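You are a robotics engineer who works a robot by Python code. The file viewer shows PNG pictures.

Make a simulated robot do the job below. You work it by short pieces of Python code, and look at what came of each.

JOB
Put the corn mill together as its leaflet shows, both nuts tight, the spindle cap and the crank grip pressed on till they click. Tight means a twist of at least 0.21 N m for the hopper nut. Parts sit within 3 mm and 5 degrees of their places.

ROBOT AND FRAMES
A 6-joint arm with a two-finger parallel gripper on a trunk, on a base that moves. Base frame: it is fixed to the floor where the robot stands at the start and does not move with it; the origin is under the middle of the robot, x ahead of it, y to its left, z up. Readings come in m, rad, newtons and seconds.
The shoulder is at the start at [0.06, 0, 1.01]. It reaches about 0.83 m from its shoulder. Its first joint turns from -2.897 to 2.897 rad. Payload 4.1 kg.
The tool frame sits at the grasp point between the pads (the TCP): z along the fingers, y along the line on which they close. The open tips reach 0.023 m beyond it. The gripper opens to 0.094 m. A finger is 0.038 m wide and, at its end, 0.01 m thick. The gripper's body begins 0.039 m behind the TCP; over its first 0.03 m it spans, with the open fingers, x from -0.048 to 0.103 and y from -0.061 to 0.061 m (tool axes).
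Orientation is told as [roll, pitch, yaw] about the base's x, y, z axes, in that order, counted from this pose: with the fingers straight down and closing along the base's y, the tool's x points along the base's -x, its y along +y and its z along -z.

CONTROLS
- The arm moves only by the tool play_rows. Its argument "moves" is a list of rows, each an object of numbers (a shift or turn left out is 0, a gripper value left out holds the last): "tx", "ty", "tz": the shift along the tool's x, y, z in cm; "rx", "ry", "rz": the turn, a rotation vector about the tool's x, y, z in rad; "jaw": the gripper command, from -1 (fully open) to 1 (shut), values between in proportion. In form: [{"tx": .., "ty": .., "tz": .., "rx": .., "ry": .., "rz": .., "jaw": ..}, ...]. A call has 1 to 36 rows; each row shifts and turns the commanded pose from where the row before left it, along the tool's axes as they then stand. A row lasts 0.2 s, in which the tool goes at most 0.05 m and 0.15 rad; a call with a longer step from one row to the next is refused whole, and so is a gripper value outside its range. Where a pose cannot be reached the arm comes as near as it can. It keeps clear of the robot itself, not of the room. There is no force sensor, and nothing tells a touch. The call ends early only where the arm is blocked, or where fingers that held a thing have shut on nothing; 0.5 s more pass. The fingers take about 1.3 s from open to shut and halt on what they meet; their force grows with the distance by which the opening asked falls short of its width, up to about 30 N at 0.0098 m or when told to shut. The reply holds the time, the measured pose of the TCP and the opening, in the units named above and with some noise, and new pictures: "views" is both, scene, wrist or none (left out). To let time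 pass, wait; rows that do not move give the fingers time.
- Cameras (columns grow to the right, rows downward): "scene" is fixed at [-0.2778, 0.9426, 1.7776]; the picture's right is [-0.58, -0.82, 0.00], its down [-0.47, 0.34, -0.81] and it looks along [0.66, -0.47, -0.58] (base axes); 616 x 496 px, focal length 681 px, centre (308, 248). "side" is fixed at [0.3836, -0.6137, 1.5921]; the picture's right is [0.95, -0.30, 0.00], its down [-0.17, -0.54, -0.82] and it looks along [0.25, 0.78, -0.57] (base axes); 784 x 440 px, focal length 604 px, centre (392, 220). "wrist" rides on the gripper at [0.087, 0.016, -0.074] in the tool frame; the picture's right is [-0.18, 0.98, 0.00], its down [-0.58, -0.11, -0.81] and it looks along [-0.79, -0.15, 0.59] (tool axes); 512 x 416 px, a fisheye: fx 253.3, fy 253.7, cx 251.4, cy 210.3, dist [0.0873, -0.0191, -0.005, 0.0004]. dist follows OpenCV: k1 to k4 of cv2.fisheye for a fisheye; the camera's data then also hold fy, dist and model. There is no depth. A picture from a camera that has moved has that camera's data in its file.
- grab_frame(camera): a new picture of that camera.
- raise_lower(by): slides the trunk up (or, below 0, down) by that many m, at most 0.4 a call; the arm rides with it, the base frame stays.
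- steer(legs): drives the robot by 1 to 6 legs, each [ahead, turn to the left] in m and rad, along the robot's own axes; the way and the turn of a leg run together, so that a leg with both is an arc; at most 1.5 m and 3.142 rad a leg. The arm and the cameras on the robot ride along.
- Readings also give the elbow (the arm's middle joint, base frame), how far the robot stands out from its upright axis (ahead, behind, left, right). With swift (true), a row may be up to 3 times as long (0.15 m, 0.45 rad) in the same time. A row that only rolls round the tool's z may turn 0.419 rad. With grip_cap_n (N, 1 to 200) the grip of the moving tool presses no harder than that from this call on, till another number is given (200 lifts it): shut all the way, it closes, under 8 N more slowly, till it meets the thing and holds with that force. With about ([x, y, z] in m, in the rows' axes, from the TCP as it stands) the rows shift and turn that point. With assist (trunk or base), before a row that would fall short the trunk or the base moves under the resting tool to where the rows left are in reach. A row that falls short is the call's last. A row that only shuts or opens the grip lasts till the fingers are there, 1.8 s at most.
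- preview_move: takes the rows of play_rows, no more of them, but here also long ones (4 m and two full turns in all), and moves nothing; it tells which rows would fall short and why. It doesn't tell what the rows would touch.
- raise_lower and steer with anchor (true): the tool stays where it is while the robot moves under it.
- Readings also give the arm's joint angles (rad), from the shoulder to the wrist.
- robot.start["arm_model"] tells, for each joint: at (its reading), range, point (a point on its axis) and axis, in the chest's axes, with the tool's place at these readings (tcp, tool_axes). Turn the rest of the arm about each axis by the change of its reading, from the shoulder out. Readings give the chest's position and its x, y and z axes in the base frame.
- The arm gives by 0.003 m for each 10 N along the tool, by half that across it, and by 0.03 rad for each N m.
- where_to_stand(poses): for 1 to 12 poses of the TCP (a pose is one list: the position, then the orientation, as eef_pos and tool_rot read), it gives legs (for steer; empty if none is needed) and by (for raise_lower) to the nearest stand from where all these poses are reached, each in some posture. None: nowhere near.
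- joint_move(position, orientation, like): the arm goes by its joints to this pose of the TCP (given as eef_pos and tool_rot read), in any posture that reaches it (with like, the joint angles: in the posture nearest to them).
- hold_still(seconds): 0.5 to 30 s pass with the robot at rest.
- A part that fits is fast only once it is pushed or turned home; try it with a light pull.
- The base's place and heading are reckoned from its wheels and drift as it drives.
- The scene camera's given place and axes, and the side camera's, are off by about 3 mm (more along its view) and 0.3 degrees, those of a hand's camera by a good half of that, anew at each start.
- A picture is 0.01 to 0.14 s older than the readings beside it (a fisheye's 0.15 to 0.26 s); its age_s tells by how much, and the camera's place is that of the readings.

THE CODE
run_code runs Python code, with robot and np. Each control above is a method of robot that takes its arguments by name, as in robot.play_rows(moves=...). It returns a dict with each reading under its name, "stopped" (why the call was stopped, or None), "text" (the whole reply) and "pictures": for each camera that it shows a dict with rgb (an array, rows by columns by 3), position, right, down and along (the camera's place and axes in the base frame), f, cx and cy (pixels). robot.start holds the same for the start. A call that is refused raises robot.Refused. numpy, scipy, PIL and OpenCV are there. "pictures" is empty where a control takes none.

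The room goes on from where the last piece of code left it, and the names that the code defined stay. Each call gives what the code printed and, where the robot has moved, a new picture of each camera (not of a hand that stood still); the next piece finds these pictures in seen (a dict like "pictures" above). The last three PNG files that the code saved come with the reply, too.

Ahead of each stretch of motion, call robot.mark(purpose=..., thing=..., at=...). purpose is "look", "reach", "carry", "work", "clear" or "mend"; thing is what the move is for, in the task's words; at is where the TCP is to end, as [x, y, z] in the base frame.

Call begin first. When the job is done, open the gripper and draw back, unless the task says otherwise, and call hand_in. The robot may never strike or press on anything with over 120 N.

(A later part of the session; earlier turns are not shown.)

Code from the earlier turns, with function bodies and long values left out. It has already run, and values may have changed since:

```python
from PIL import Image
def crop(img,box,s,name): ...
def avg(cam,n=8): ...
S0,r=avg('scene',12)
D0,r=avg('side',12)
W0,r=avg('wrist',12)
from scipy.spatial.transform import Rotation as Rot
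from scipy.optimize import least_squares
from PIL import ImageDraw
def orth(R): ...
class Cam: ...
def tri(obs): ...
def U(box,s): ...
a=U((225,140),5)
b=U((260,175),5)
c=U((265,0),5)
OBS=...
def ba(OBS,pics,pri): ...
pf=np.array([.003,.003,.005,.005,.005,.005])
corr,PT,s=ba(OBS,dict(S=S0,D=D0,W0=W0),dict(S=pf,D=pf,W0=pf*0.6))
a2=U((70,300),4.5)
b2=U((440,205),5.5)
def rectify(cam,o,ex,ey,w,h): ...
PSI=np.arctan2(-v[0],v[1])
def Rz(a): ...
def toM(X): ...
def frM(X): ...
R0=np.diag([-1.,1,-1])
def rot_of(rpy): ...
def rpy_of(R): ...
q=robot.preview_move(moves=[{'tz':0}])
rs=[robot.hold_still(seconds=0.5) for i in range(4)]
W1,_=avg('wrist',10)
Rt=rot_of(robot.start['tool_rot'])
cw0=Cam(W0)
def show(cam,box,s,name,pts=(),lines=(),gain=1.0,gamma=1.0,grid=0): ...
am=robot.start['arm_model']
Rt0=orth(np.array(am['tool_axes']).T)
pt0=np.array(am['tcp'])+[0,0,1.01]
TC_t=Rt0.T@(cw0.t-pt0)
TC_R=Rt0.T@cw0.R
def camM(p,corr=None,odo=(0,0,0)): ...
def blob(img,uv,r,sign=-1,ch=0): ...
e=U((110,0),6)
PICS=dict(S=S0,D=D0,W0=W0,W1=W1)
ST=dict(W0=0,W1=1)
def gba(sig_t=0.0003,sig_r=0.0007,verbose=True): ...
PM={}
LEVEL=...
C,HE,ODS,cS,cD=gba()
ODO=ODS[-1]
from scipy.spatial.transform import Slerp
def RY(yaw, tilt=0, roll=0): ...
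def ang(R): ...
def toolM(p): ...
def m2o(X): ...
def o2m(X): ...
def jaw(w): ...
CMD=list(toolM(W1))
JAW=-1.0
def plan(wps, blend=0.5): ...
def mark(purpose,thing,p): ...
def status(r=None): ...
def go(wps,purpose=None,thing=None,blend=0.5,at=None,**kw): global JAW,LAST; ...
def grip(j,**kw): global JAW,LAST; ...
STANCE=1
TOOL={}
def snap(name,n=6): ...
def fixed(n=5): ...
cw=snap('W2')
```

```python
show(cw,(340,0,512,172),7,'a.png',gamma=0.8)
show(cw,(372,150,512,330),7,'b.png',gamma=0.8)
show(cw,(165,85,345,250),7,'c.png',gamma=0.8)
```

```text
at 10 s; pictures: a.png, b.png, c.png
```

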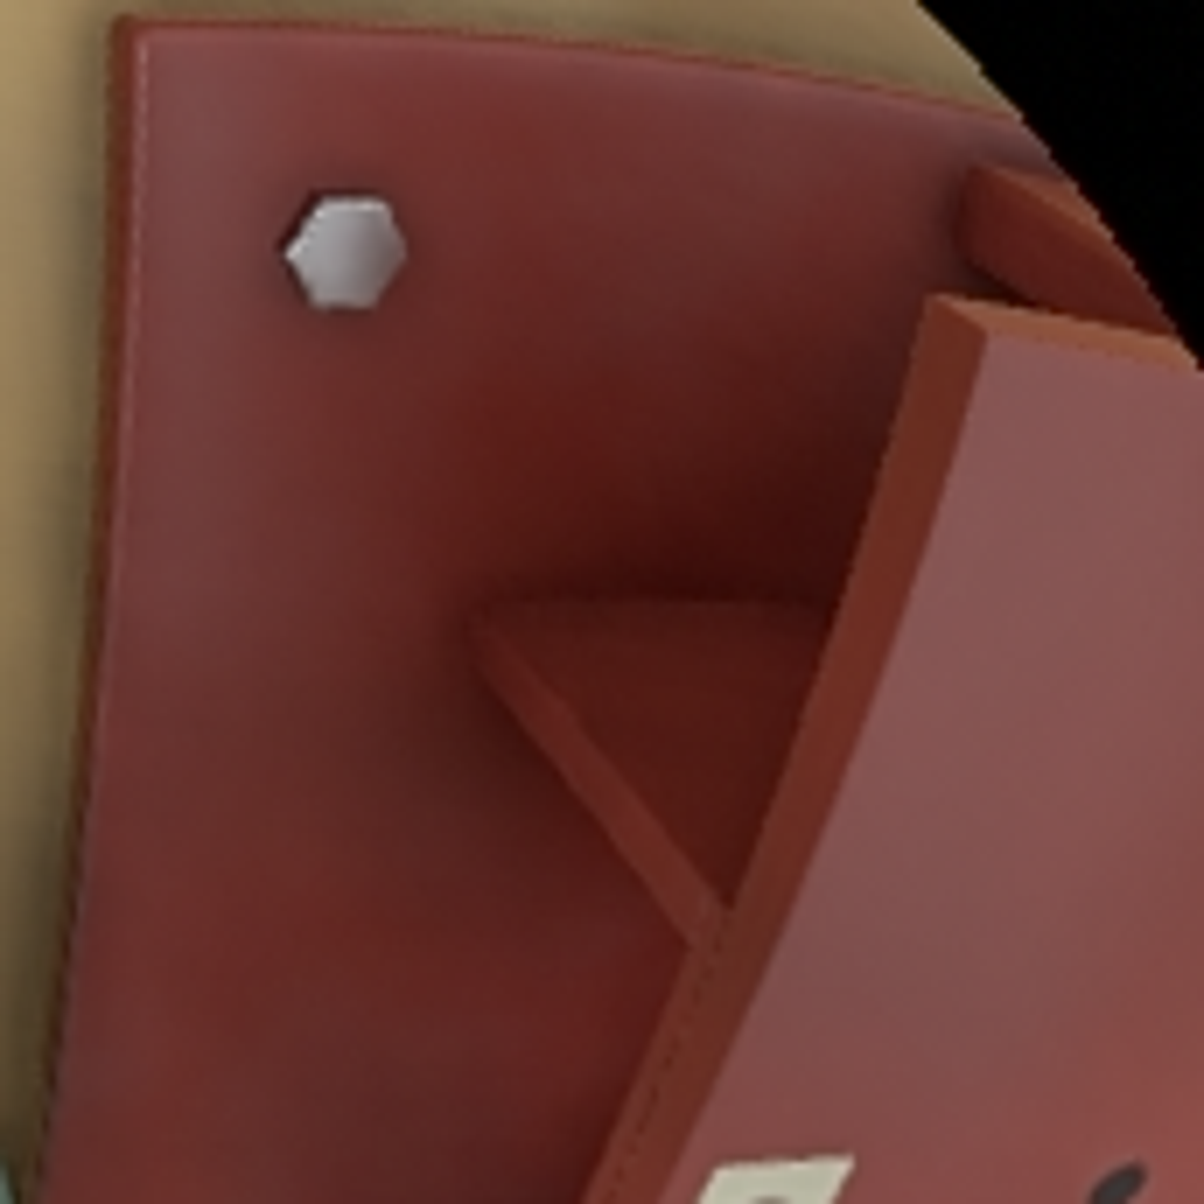

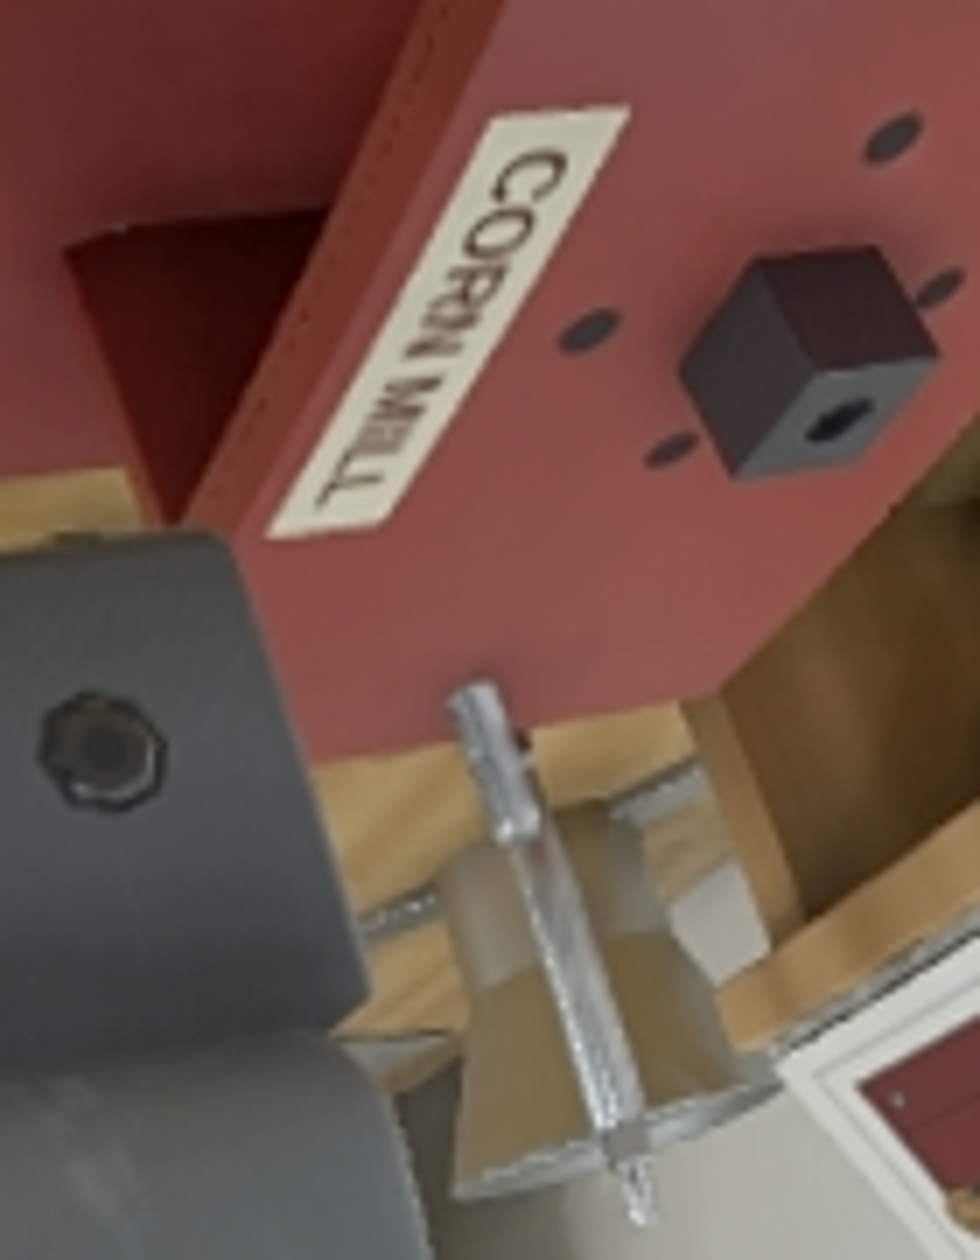

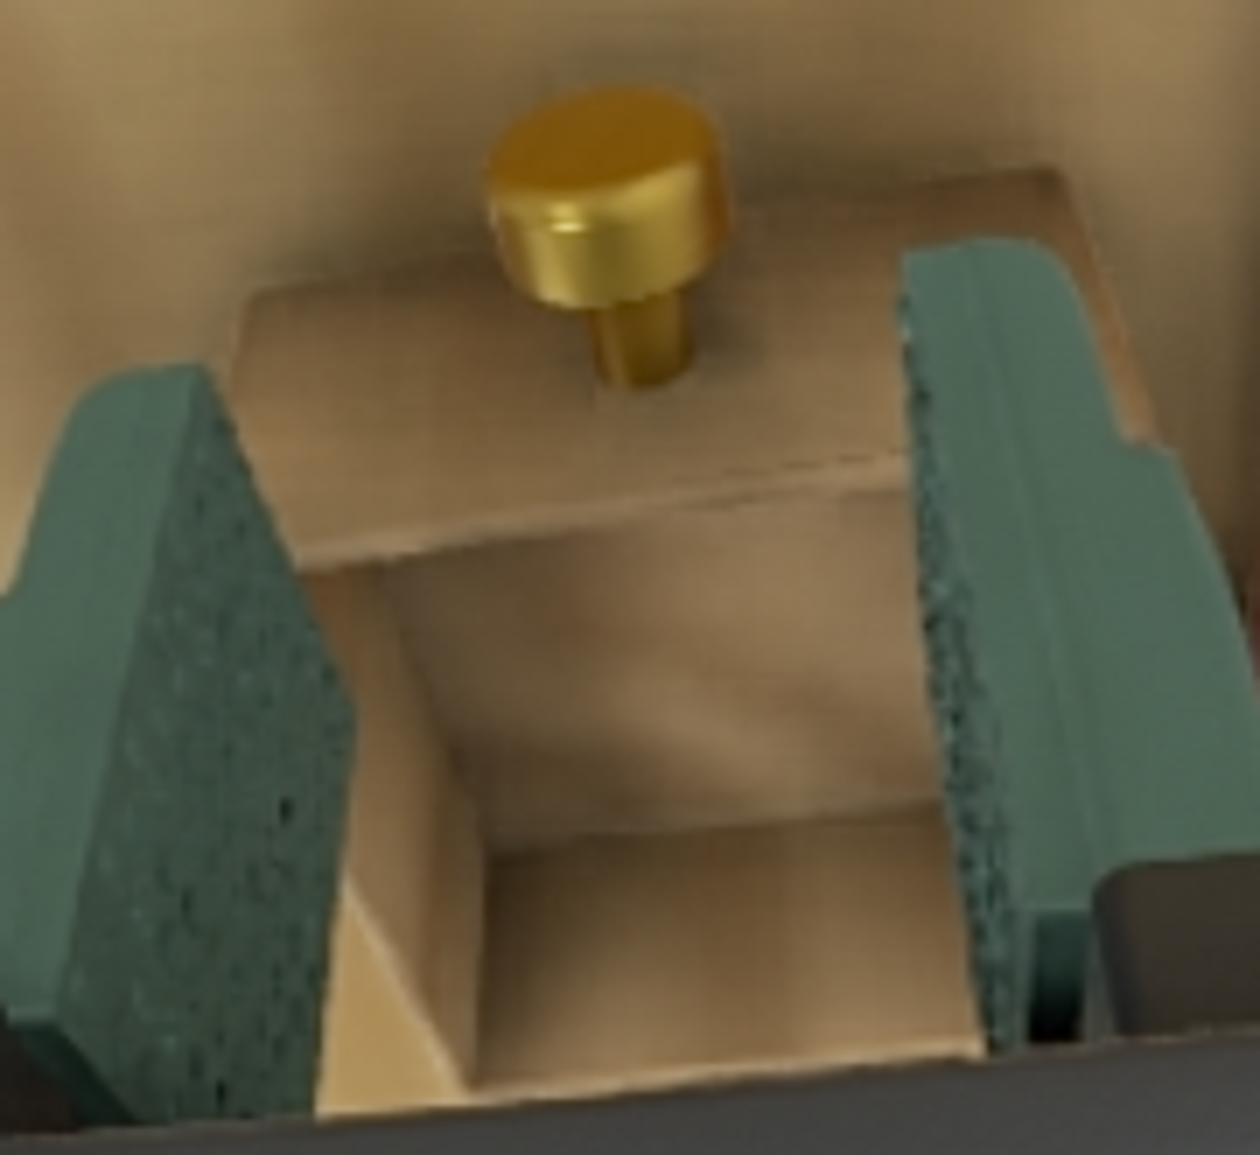

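```python
ua=U((340,0),7);ub=U((372,150),7);uc=U((165,85),7)
OBS['sc_fp']['W2']=ua(350,252)
for n,p in dict(boss=(840,421),h_f=(589,331),h_m=(671,451),h_p=(893,138),h_b=(938,289),spin_top=(641,1220),st_m=(520,832)).items(): OBS[n]['W2']=ub(*p)
OBS['lb_fp']=dict(W2=ub(492,114),W1=e(908,318),S=a(411,776),D=b(414,231))
OBS['lb_bp']=dict(W2=ub(632,104),W1=e(902,380),S=a(379,762),D=b(450,213))
OBS['lb_fm']=dict(W2=ub(266,539),W1=e(622,312),S=a(510,684),D=b(518,314))
OBS['lb_bm']=dict(W2=ub(382,525),W1=e(624,374),S=a(480,671),D=b(552,297))
LEVEL.append(['lb_fp','lb_bp','lb_fm','lb_bm'])
OBS['knob']=dict(S=a(622,1004),W2=uc(603,143))
for n in ['tp_fm','tp_fp','tp_bm','tp_bp','bp_fm','bp_fp','bp_bm']: OBS.pop(n); PM.pop(n)
LEVEL=[g for g in LEVEL if g[0] in OBS]
def refit(**kw):
    global C,HE,ODS,cS,cD,ODO
    po=m2o(CMD[0]); Ro=Rz(-ODO[2])@CMD[1]
    Cn,HE,ODS,cS,cD=gba(**kw); ODO=ODS[-1]
    CMD[:]=[o2m(po),Rz(ODO[2])@Ro]
    for k in PICS:
        if k[0]=='W' and ST[k]<len(ODS): C[k]=camM(PICS[k],HE,ODS[ST[k]])
    C.update(Cn)
    for k in TOOL:
        if ST[k]==STANCE: TOOL[k]=toolM(PICS[k])
refit()
for k in PM: print(k,PM[k])
status(); cw=C['W2']
print('drawer front bottom',cw.onz(np.array([uc(247,298),uc(1057,165)]),0.8505),'top',cw.onz(np.array([uc(297,560),uc(905,455),uc(470,1092),uc(980,1043),uc(345,880)]),0.8945))
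print('walls',cw.onz(np.array([ua(470,615),ub(66,255)]),0.8565))
# camera in tool frame
def camT(img=None):
    c=Cam(W1); c.R=TC_R.copy(); c.t=TC_t+TC_R@HE[:3]; c.R=c.R@Rot.from_rotvec(HE[3:]).as_matrix(); c.img=img; return c
ct=camT()
for p,y in [(uc(200,365),-0.0225),(uc(902,255),0.0225),(uc(357,720),-0.0225)]:
    d=ct.ray(p); print(ct.t+d*(y-ct.t[1])/d[1],ct.onz(p,0.023))
```

```text
HE [ 0.      0.0005  0.0004 -0.0031  0.0041 -0.0027] +- [0.0006 0.0015 0.0012 0.0018 0.0022 0.0017] odo [array([-0.0049,  0.0114,  0.0208])]
W0 [ 0.0041 -0.0326  0.0341  0.1039  0.236  -0.0658] rms 0.18
W1 [ 0.0002  0.0697 -0.0465 -0.1532 -0.4744  0.5279] rms 0.2
W2 [-0.0037 -0.022   0.0166 -0.101   0.4196 -0.6163] rms 0.15
sc_fm [-0.0797 -0.0955  0.8612]
sc_fp [-0.0794  0.0946  0.8613]
boss [ 0.0003 -0.0002  0.9351]
h_f [-0.0271 -0.0003  0.9196]
h_m [ 0.0003 -0.0279  0.9197]
h_b [ 0.028  -0.0004  0.9196]
h_p [0.0005 0.0272 0.9195]
st_p [0.0001 0.0912 0.9424]
st_m [ 0.0005 -0.0923  0.9424]
nutA [-0.1396 -0.2389  0.8697]
nutB [-0.031  -0.1565  0.87  ]
burr [-0.1675 -0.147   0.8692]
cap [-0.2072 -0.2779  0.8674]
dr_fm [-0.2136 -0.0684  0.8974]
dr_bm [-0.1247 -0.0677  0.8962]
dr_bp [-0.1257  0.0366  0.8954]
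dr_fp [-0.2146  0.0357  0.8957]
spin_top [ 0.0688 -0.1936  0.9933]
hop [ 0.1981 -0.3886  0.9491]
foot_m [ 0.1388 -0.4592  0.8578]
brass [-0.1956  0.2424  0.8659]
lb_fp [-0.0555  0.0348  0.919 ]
lb_bp [-0.0392  0.0346  0.9191]
lb_fm [-0.0552 -0.0361  0.9192]
lb_bm [-0.0392 -0.0362  0.9193]
knob [-0.1709  0.0639  0.8785]
tool [-0.1714  0.0597  0.945 ] [-90.02   0.32   0.14] err mm [ 0.9  -2.88  0.02] deg [-0.32 -0.14 -0.2 ]
drawer front bottom [[-0.2174  0.036   0.8505]
 [-0.1258  0.0376  0.8505]] top [[-0.2065  0.0344  0.8945]
 [-0.1478  0.037   0.8945]
 [-0.2153 -0.0708  0.8945]
 [-0.1424 -0.0708  0.8945]
 [-0.2174 -0.0174  0.8945]]
walls [[-0.0576  0.054   0.8565]
 [-0.0567 -0.0575  0.8565]]
[ 0.0226 -0.0225  0.0172] [ 0.0186 -0.0249  0.023 ]
[0.0199 0.0225 0.0213] [0.0187 0.0226 0.023 ]
[-0.0131 -0.0225  0.0176] [-0.019  -0.0248  0.023 ]
at 10 s; pictures: none, as the robot has not moved
```

```python
def sync():
    p=robot.grab_frame(camera='wrist')['pictures']['wrist']; CMD[:]=toolM(p)
sync()
go([([-0.1712,0.066,0.925],RY(-89.2),0.1),([-0.1712,0.066,0.888],None,0.08)],'reach','drawer')
cw=snap('W3',4)
grip(1)
cw=snap('W4',4); show(cw,(100,60,400,260),4,'a.png',gamma=0.8)
```

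```text
tool [-0.1716  0.0688  0.8891] [-88.92  -0.11  -0.28] err mm [-0.38  2.76  1.08] deg [0.11 0.28 0.28]
  stopped None grip 0.0449 eef [-0.1708  0.0677  0.8883] q [0.014, 0.141, 0.0, 2.361, 0.007, 0.642, 1.758] trunk [-0.44, 0.15] t 11.4
tool [-0.1722  0.0684  0.8891] [-88.94  -0.1   -0.25] err mm [-1.    2.44  1.09] deg [0.1  0.26 0.26]
  stopped None grip 0.0207 eef [-0.1715  0.0674  0.8882] q [0.014, 0.14, 0.0, 2.365, 0.007, 0.641, 1.758] trunk [-0.44, 0.15] t 12.4
at 12 s; pictures: scene, wrist, side, a.png
```

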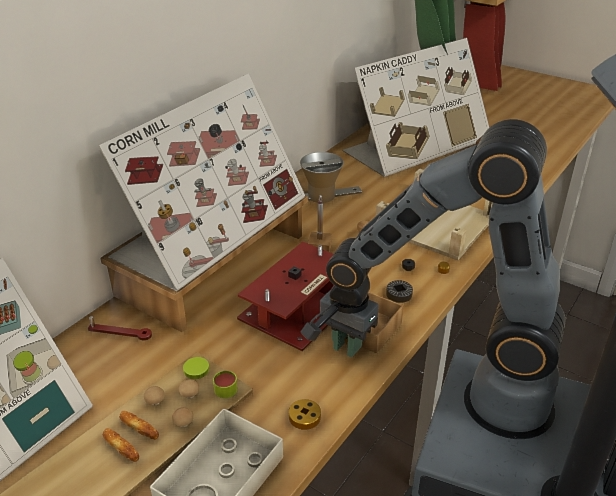

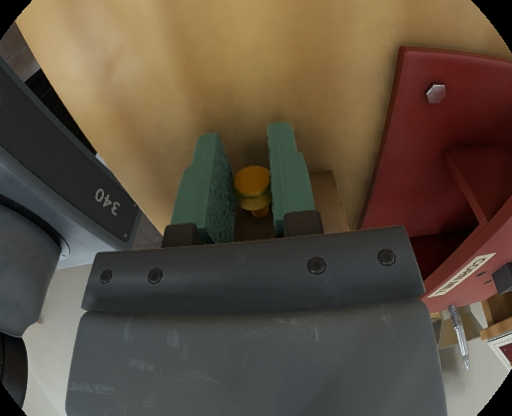

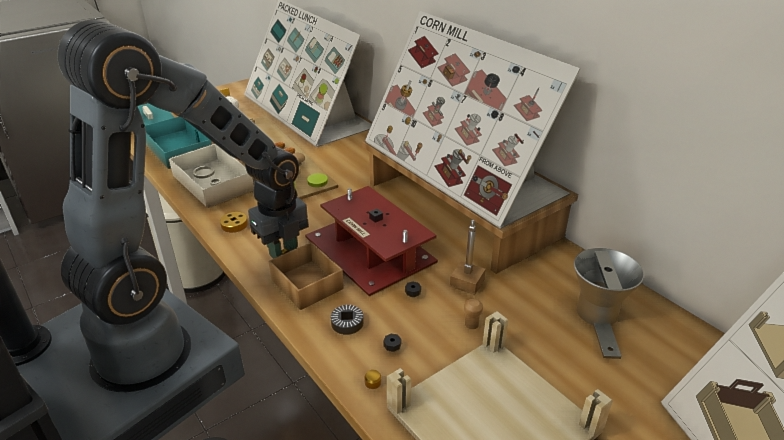

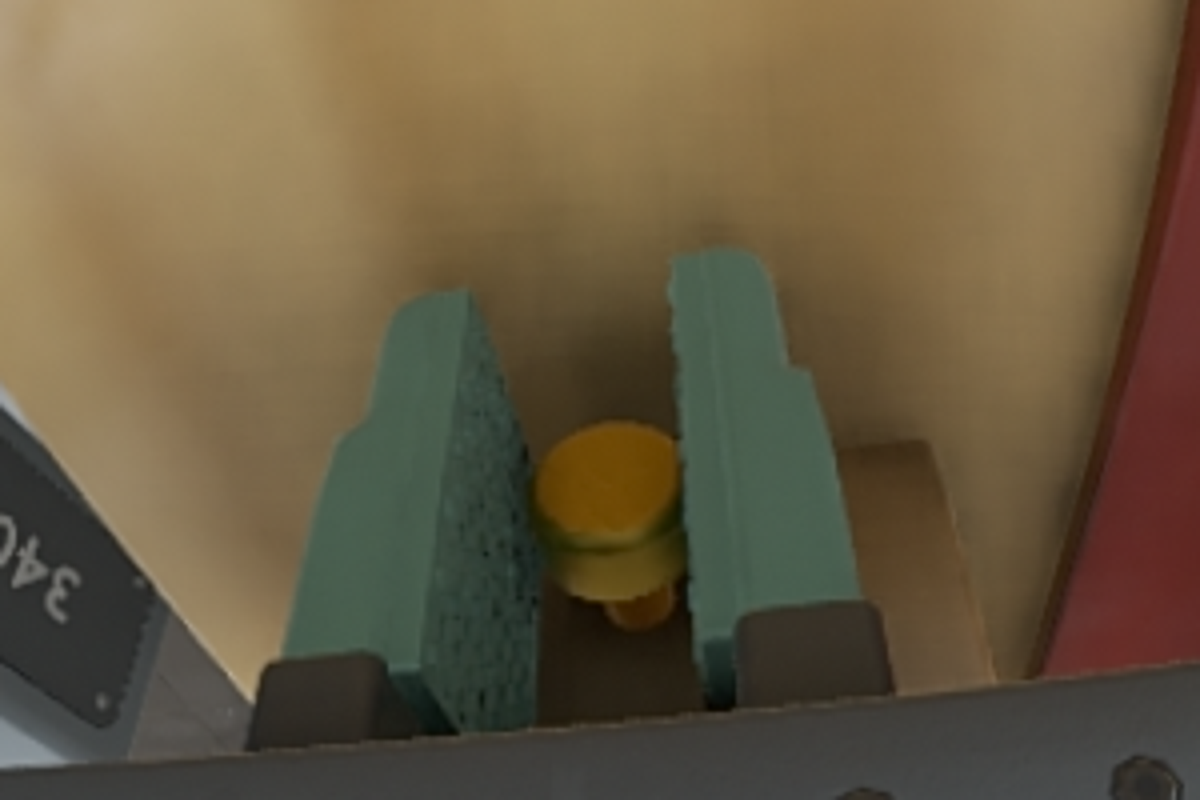

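```python
show(C['W3'],(392,240,512,380),8,'a.png',pts=list(PM.values()),gamma=0.8)
show(C['W3'],(372,30,512,170),8,'b.png',pts=list(PM.values()),gamma=0.8)
def fk(q):
    p=np.array(am['tcp']);R=orth(np.array(am['tool_axes']).T)
    for i in range(6,-1,-1):
        ax=np.array(am['axis'][i]); 
        if not ax.any(): continue
        A=Rot.from_rotvec(ax/np.linalg.norm(ax)*(q[i]-am['at'][i])).as_matrix(); o=np.array(am['point'][i]); p=A@(p-o)+o;R=A@R
    return p,R
for q in [[0.183, 0.024, 0.0, 1.393, 0.0, 1.724, -0.183],[0.031, -0.007, 0.0, 2.318, -0.005, 0.831, 1.766],[0.014, 0.141, 0.0, 2.361, 0.007, 0.642, 1.758],[0.014, 0.14, 0.0, 2.365, 0.007, 0.641, 1.758]]:
    p,R=fk(q); print(o2m(Rz(0.5429)@p+[0.1516, 0.1356, 1.0098]),ang(Rz(0.5429-PSI+ODO[2])@R))
for k in ['W1','W2','W3','W4']: t,R=toolM(PICS[k]); print(k,t,ang(R))
print(LAST['text'])
```

```text
[-0.1013  0.0177  1.2315] [12.87  0.03 -0.  ]
[-0.1706  0.0606  0.9449] [-89.9    0.21   0.02]
[-0.1697  0.0676  0.8883] [-88.98  -0.21  -0.18]
[-0.1711  0.0673  0.8877] [-88.98  -0.19  -0.3 ]
W1 [-0.1037  0.0185  1.2323] [12.81  0.11  0.08]
W2 [-0.1714  0.0597  0.945 ] [-90.02   0.32   0.14]
W3 [-0.1716  0.0688  0.8891] [-88.92  -0.11  -0.28]
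W4 [-0.1722  0.0684  0.8891] [-88.94  -0.1   -0.25]
time_s: 12.4
eef_pos: [0.4682, 0.3225, 0.8882]
tool_rot: [-0.003, 0.005, -1.235]
grip_width: 0.0207
joint angles: [0.014, 0.14, 0.0, 2.365, 0.007, 0.641, 1.758]
elbow: [0.2729, 0.2079, 1.3114]
joints allow a turn about the tool's z of: [1.222, -4.712]
trunk travel left (down, up): [-0.44, 0.15]
robot x, y, heading: [0.1507, 0.1361, 0.544]
stands out: [0.425, 0.262, 0.302, 0.268]
chest position: [0.1516, 0.1356, 1.0098]
chest axes: [[0.8563, 0.5165, 0.0001], [-0.5165, 0.8563, 0.0], [-0.0001, 0.0, 1.0]]
at 12 s; pictures: a.png, b.png
```

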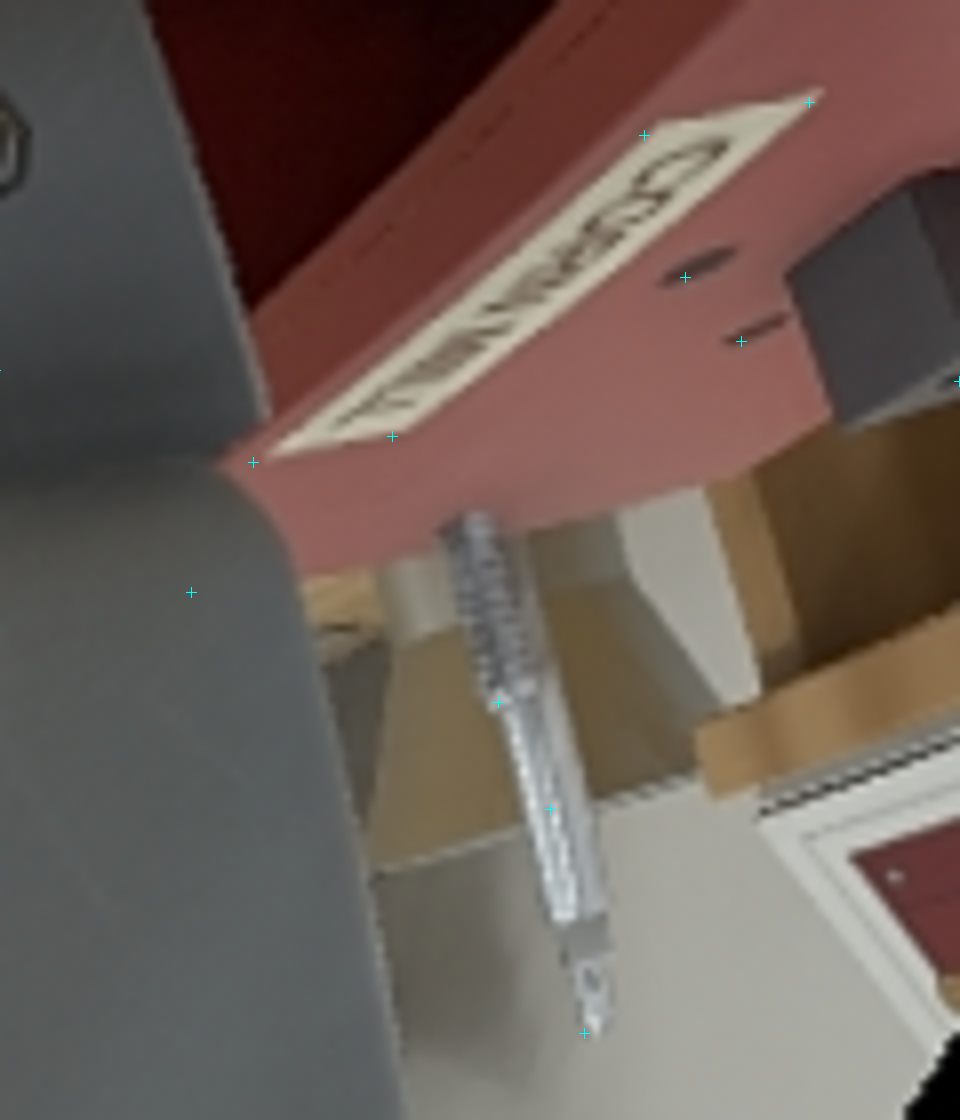

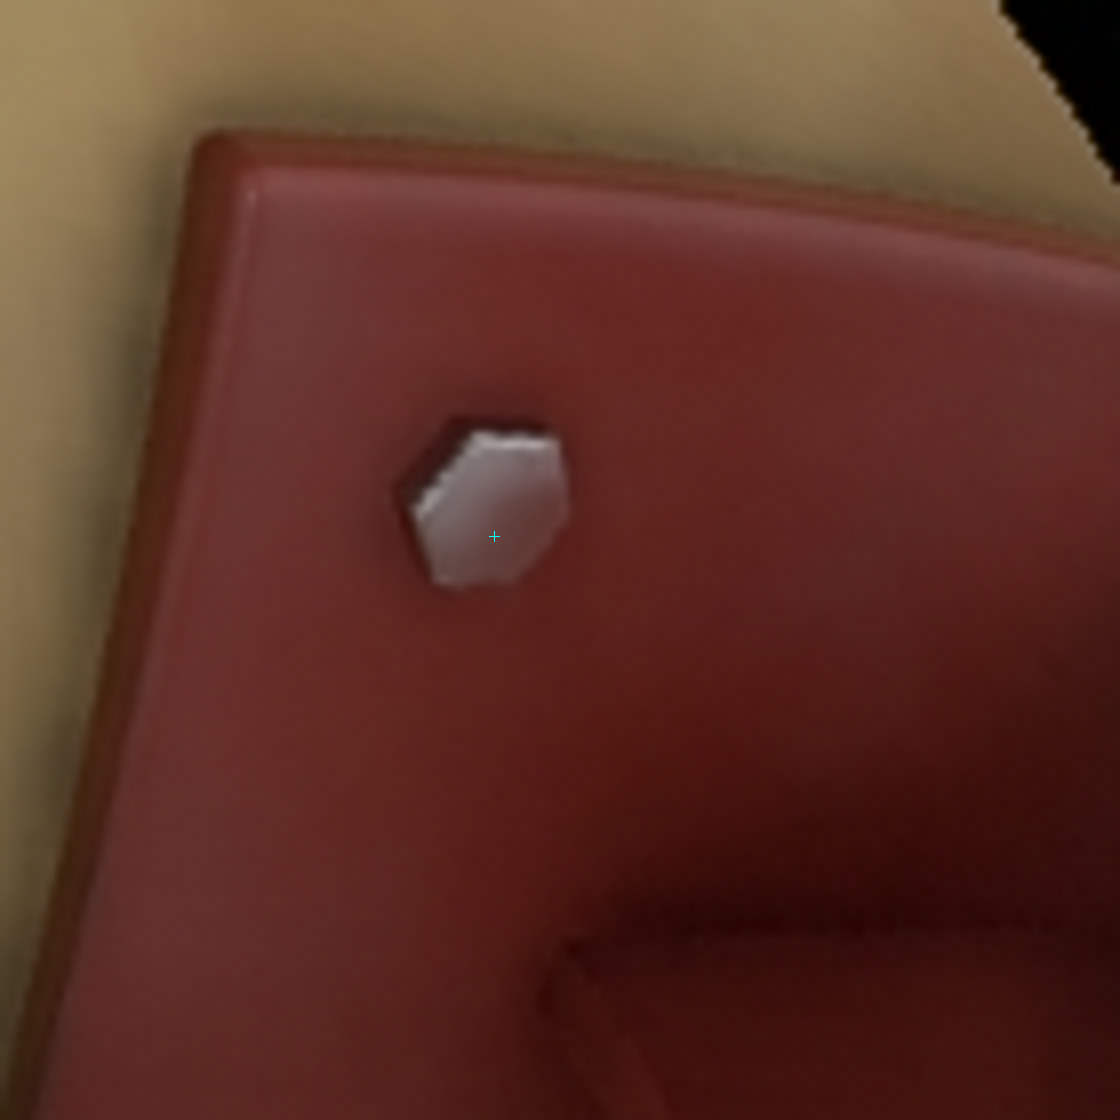

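```python
def fuse(p,eef,rot,q,chest,head):
    c=Cam(p); R1=c.R@TC_R.T; t1=c.t-R1@TC_t
    t2=np.array(eef);R2=rot_of(rot)
    t3,R3=fk(q); t3=Rz(head)@t3+chest; R3=Rz(head)@R3
    R=Rot.from_matrix([R1,R2,R3]).mean().as_matrix(); t=0.15*t1+0.6*t2+0.25*t3
    p=dict(p); Rc=R@TC_R; p.update(position=t+R@TC_t,right=Rc[:,0],down=Rc[:,1],along=Rc[:,2],spread=np.r_[t1-t2,t3-t2]*1000); return p
def fuse_r(p,r):
    ax=np.array(r['chest axes']); return fuse(p,r['eef_pos'],r['tool_rot'],r['joint angles'],r['chest position'],np.arctan2(ax[0,1],ax[0,0]))
ch=[0.1516,0.1356,1.0098]
oo=np.array([-0.0038,0.0123,0.0176]); e2=frM(Rz(-oo[2])@(np.array([-0.1697,0.0624,0.9457])-[oo[0],oo[1],0])); q2=[0.031,-0.007,0.0,2.318,-0.005,0.831,1.766]
PICS['W0']=fuse_r(W0,robot.start); PICS['W1']=fuse_r(W1,rs[-1])
PICS['W2']=fuse(PICS['W2'],e2,rpy_of(Rz(0.5429)@fk(q2)[1]),q2,ch,0.5429)
PICS['W3']=fuse(PICS['W3'],m2o([-0.1708,0.0677,0.8883]),LAST['tool_rot'],[0.014,0.141,0.0,2.361,0.007,0.642,1.758],ch,0.5429)
PICS['W4']=fuse_r(PICS['W4'],LAST)
ua=U((392,240),8);ub=U((372,30),8)
OBS['sc_fp']['W3']=ub(493,509)
for n,p in dict(h_f=(699,266),h_m=(757,330),spin_top=(597,1030),lb_fp=(660,122),lb_bp=(824,90),lb_fm=(270,454),lb_bm=(404,430)).items(): OBS[n]['W3']=ua(*p)
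def now():
    return fuse_r(robot.grab_frame(camera='wrist')['pictures']['wrist'],LAST)
def status(r=None):
    p=now(); t,R=toolM(p)
    print('tool',t,ang(R),'err mm',((t-CMD[0])*1000).round(2),'deg',np.degrees(Rot.from_matrix(R@CMD[1].T).as_rotvec()).round(2),'spread',p['spread'].round(1))
    if r: print('  stopped',r['stopped'],'grip',r['grip_width'],'q',r['joint angles'],'trunk',r['trunk travel left (down, up)'],'t',r['time_s'])
    return t,R
def sync(k=1.0):
    t,R=toolM(now()); CMD[0]=CMD[0]+k*(t-CMD[0]); CMD[1]=Rot.from_rotvec(k*Rot.from_matrix(R@CMD[1].T).as_rotvec()).as_matrix()@CMD[1]
CMDS={}
def snap(name,n=6):
    p,_=avg('wrist',n); p.pop('all'); p=fuse_r(p,LAST); PICS[name]=p; ST[name]=STANCE; C[name]=camM(p,HE,ODO); TOOL[name]=toolM(p); CMDS[name]=list(CMD); return C[name]
gba.__defaults__=(0.0004,0.001,True)
refit(); sync(); status()
for k in ['boss','h_f','sc_fp','sc_fm','knob','burr']: print(k,PM[k])
z0=CMD[0][2]; yc=PM['boss'][1]
go([(CMD[0]+[0,0,0.016],None,0.06),([-0.203,0.048,z0+0.016],RY(-55),0.15),([-0.207,yc,z0+0.016],RY(0),0.15),([-0.205,yc,z0+0.011],None,0.05)],'carry','drawer')
cw=snap('W5',4); cs,cd=fixed(3)
show(cw,(0,60,512,360),2.5,'a.png',gamma=0.8); show(cd,(220,160,450,330),5,'b.png'); show(cs,(225,220,425,380),5,'c.png')
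```

```text
HE [ 0.0012  0.0006  0.0011 -0.0024  0.0047 -0.0034] +- [0.0006 0.0015 0.0012 0.0017 0.0023 0.0017] odo [array([-0.006 ,  0.0129,  0.0198])]
W0 [-0.0184 -0.1086  0.0856  0.2167  0.3118 -0.4234] rms 0.18
W1 [ 0.051   0.1593 -0.1331 -0.2729 -0.3633  0.736 ] rms 0.2
W2 [ 0.1415 -0.1338  0.2841 -0.2151  0.891  -1.6285] rms 0.17
W3 [-0.1165  0.1144 -0.2082  0.0191 -0.3594  0.6987] rms 0.13
tool [-0.1725  0.0692  0.8882] [-89.03  -0.19  -0.24] err mm [0. 0. 0.] deg [0. 0. 0.] spread [-1.   0.8  0.9  0.5 -0.  -0.5]
boss [0.0015 0.0016 0.9341]
h_f [-0.026   0.0014  0.9186]
sc_fp [-0.0786  0.0963  0.8601]
sc_fm [-0.0786 -0.0938  0.8601]
knob [-0.1704  0.0656  0.8778]
burr [-0.1665 -0.1454  0.8681]
tool [-0.2019  0.0366  0.9072] [-42.95  -0.07   0.4 ] err mm [ 3.06 34.96  8.02] deg [  0.41  -0.09 -42.95] spread [-0.9 -0.8  0.3 -0.2 -0.1 -0.1]
  stopped stopped in row 9: the held thing left the tool; the commanded pose is now the measured one grip 0.0001 q [0.108, -0.014, 0.0, 2.473, 0.009, 0.679, 0.859] trunk [-0.44, 0.15] t 15.0
Traceback (most recent call last):
  File "code15", line 35, in <module>
    go([(CMD[0]+[0,0,0.016],None,0.06),([-0.203,0.048,z0+0.016],RY(-55),0.15),([-0.207,yc,z0+0.016],RY(0),0.15),([-0.205,yc,z0+0.011],None,0.05)],'carry','drawer')
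    ~~^^^^^^^^^^^^^^^^^^^^^^^^^^^^^^^^^^^^^^^^^^^^^^^^^^^^^^^^^^^^^^^^^^^^^^^^^^^^^^^^^^^^^^^^^^^^^^^^^^^^^^^^^^^^^^^^^^^^^^^^^^^^^^^^^^^^^^^^^^^^^^^^^^^^^^^^^^^^^
  File "code10", line 46, in go
    if r['stopped']: raise Exception(r['text'])
                     ^^^^^^^^^^^^^^^^^^^^^^^^^^
Exception: time_s: 15.0
eef_pos: [0.4506, 0.2825, 0.9072]
tool_rot: [0.008, 0.0, -0.43]
grip_width: 0.0001
joint angles: [0.108, -0.014, 0.0, 2.473, 0.009, 0.679, 0.859]
elbow: [0.2328, 0.1829, 1.3238]
joints allow a turn about the tool's z of: [2.094, -3.84]
trunk travel left (down, up): [-0.44, 0.15]
robot x, y, heading: [0.1507, 0.1361, 0.544]
stands out: [0.386, 0.262, 0.302, 0.268]
chest position: [0.1516, 0.1356, 1.0098]
chest axes: [[0.8563, 0.5164, 0.0], [-0.5164, 0.8563, 0.0], [-0.0001, 0.0, 1.0]]
stopped in row 9: the held thing left the tool; the commanded pose is now the measured one
at 15 s; pictures: scene, wrist, side
```

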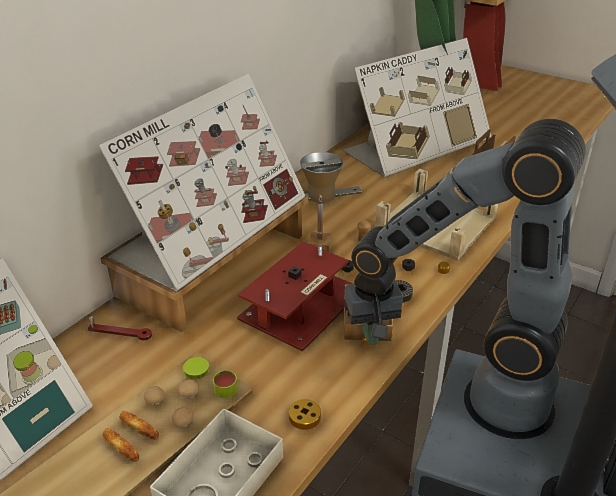

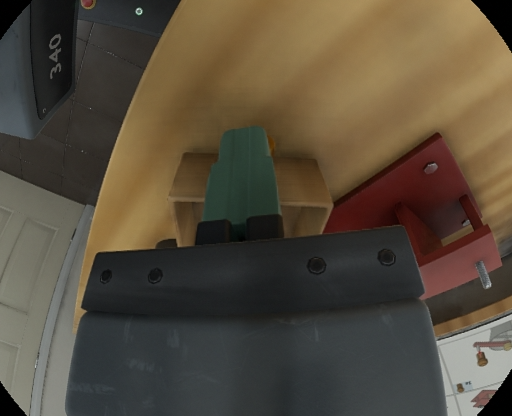

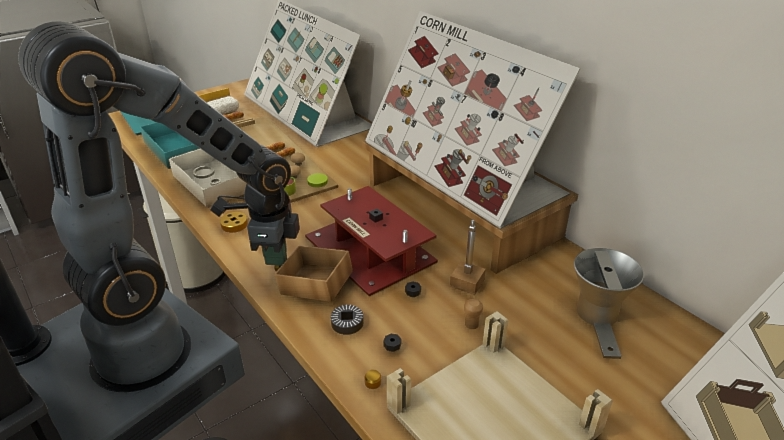

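```python
sync(); cw=snap('W5',6); cs,cd=fixed(4)
def box(c,yaw,lx,ly,z0,z1):
    q=np.array([[-1,-1],[1,-1],[1,1],[-1,1],[-1,-1]])*[lx/2,ly/2]; q=q@Rz(np.radians(yaw))[:2,:2].T+c[:2]
    L=[]
    for i in range(4):
        for z in (z0,z1): L.append(np.linspace([*q[i],z],[*q[i+1],z],12))
        L.append(np.linspace([*q[i],z0],[*q[i],z1],6))
    return L
show(cw,(140,100,360,260),5.5,'a.png',gamma=0.8); show(cd,(240,215,380,340),8,'b.png'); show(cs,(315,270,425,370),9,'c.png')
```

```text
at 15 s; pictures: a.png, b.png, c.png
```

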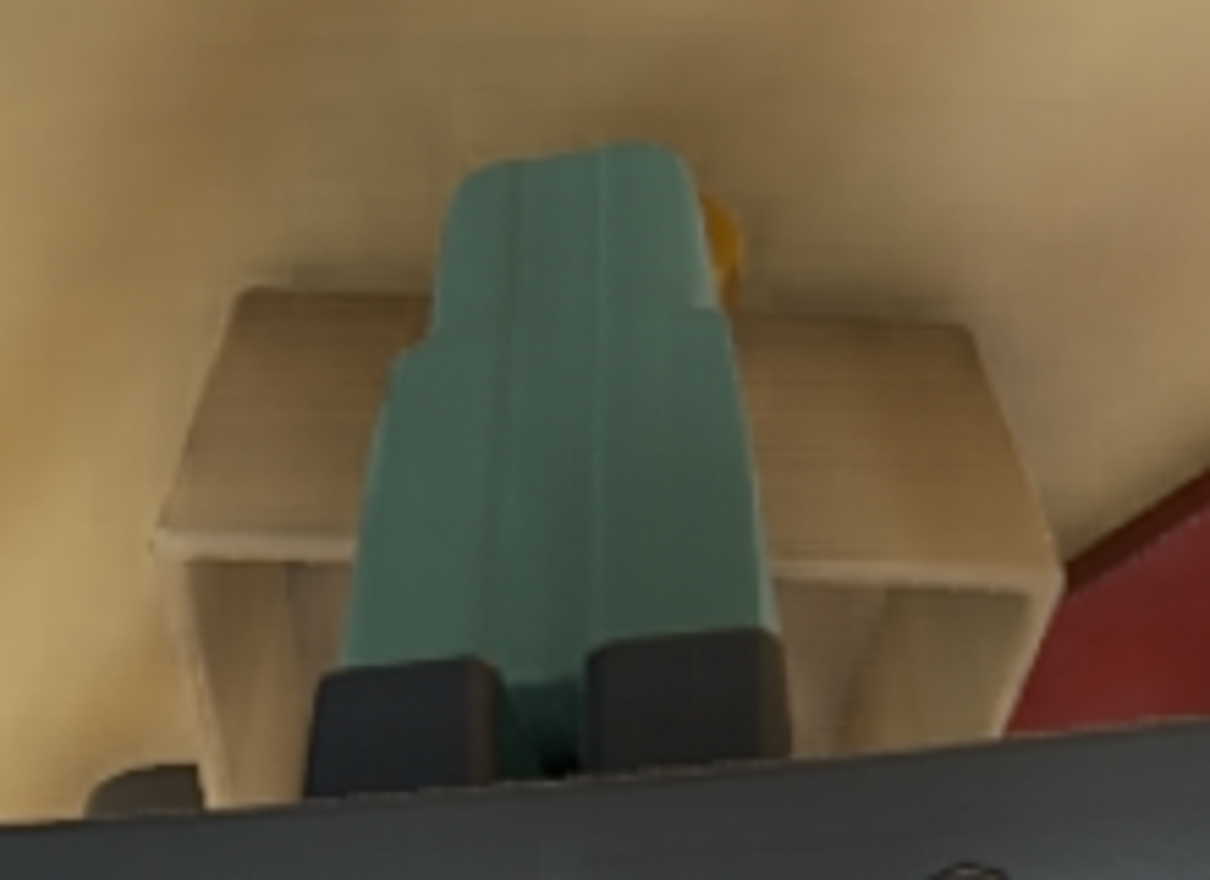

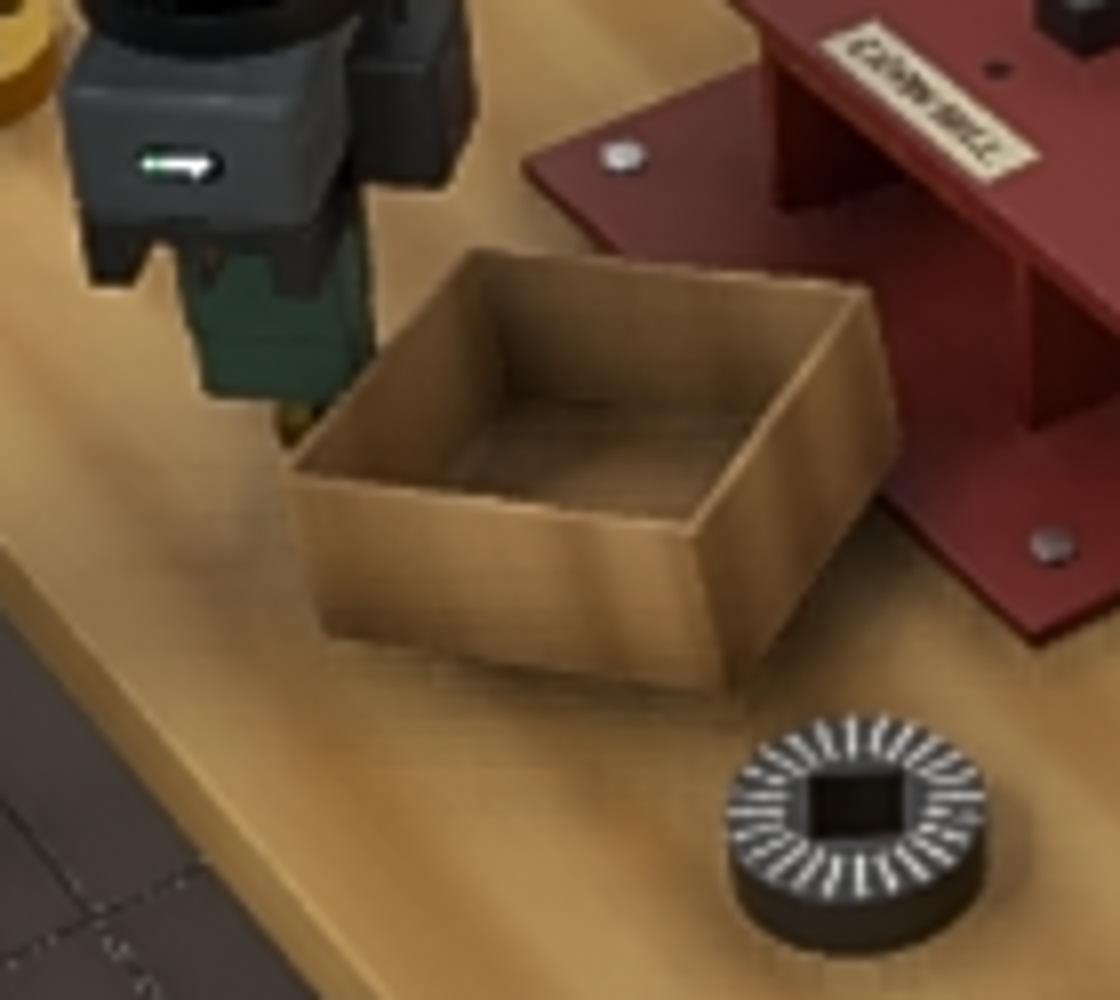

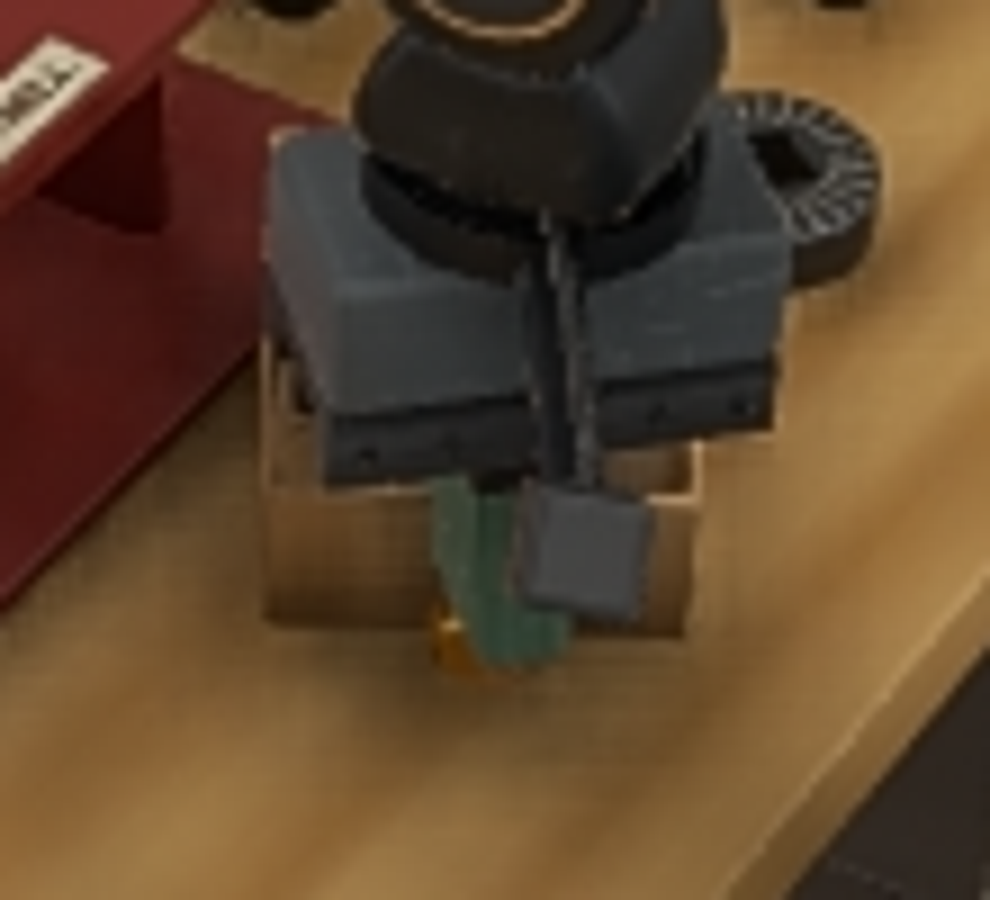

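```python
ua=U((140,100),5.5);ub=U((240,215),8);uc=U((315,270),9)
def pose(x): return x[:3],Rot.from_euler('xyz',x[3:6]).as_matrix()
def fitdrawer(obs,x0):
    def f(x):
        t,R=pose(x); return np.concatenate([c.proj(t+R@(np.array(k)*[x[6]/2,x[7]/2,x[8]]))-uv for c,k,uv in obs]+[(x[6:9]-[0.105,0.09,0.044])/0.002])
    s=least_squares(f,np.r_[x0,0.105,0.09,0.044],x_scale=0.001); print(s.x[:3],np.degrees(s.x[3:6]),s.x[6:],s.fun.round(1)); return s.x
obs=[(cw,(-1,-1,0),ua(242,287)),(cw,(-1,1,0),ua(968,325)),(cw,(-1,-1,1),ua(154,535)),(cw,(-1,1,1),ua(1063,578)),
(cd,(-1,-1,1),ub(285,468)),(cd,(-1,1,1),ub(474,247)),(cd,(1,1,1),ub(867,285)),(cd,(1,-1,1),ub(695,530)),(cd,(-1,-1,0),ub(324,633)),(cd,(1,-1,0),ub(730,695)),(cd,(1,1,0),ub(901,440)),
(cs,(-1,1,0),uc(265,621)),(cs,(-1,-1,0),uc(685,639)),(cs,(-1,-1,1),uc(698,502)),(cs,(-1,1,1),uc(262,481))]
xd=fitdrawer(obs,[-0.15,-0.03,0.855,0,0,-0.9]); t,R=pose(xd); print('knob',t+R@[-0.076,0,0.027])
```

```text
[-0.1568 -0.029   0.8584] [ -0.0762  -8.4617 -57.8566] [0.1053 0.0917 0.0457] [-0.2  0.1  0.6  0.5  0.8  0.4 -0.3 -0.2 -1.2  0.9 -0.5 -0.5 -0.   0.2 -0.4  0.  -0.1  0.1  0.3 -0.2  0.   0.7 -0.   0.2 -0.1 -0.3  0.2 -0.   0.9  0.8  0.2
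  0.8  0.8]
knob [-0.1989  0.0381  0.8739]
at 15 s; pictures: none, as the robot has not moved
```

```python
g=t+Rz(xd[5])@[-0.026,0.0445,0]; 
go([(CMD[0]+[0,0,0.008],None,0.02),(CMD[0]+[0,0,0.03],None,0.08),([g[0],g[1],0.94],RY(np.degrees(xd[5])),0.12,jaw(0.032))],'mend','drawer')
cw=snap('W6',6); cs,cd=fixed(4)
show(cw,(60,70,400,260),3.5,'a.png',gamma=0.8); show(cd,(240,215,380,340),8,'b.png'); show(cs,(315,270,425,370),9,'c.png')
```

```text
tool [-0.1329  0.0172  0.9397] [-57.84   0.06  -0.19] err mm [ 0.03  0.51 -0.28] deg [-0.16  0.13  0.02] spread [-1.2 -0.6 -0.4 -1.2 -0.1 -0.9]
  stopped None grip 0.0322 q [0.183, 0.101, 0.0, 2.211, -0.003, 0.833, 1.052] trunk [-0.44, 0.15] t 17.2
at 17 s; pictures: scene, wrist, side, a.png, b.png, c.png
```

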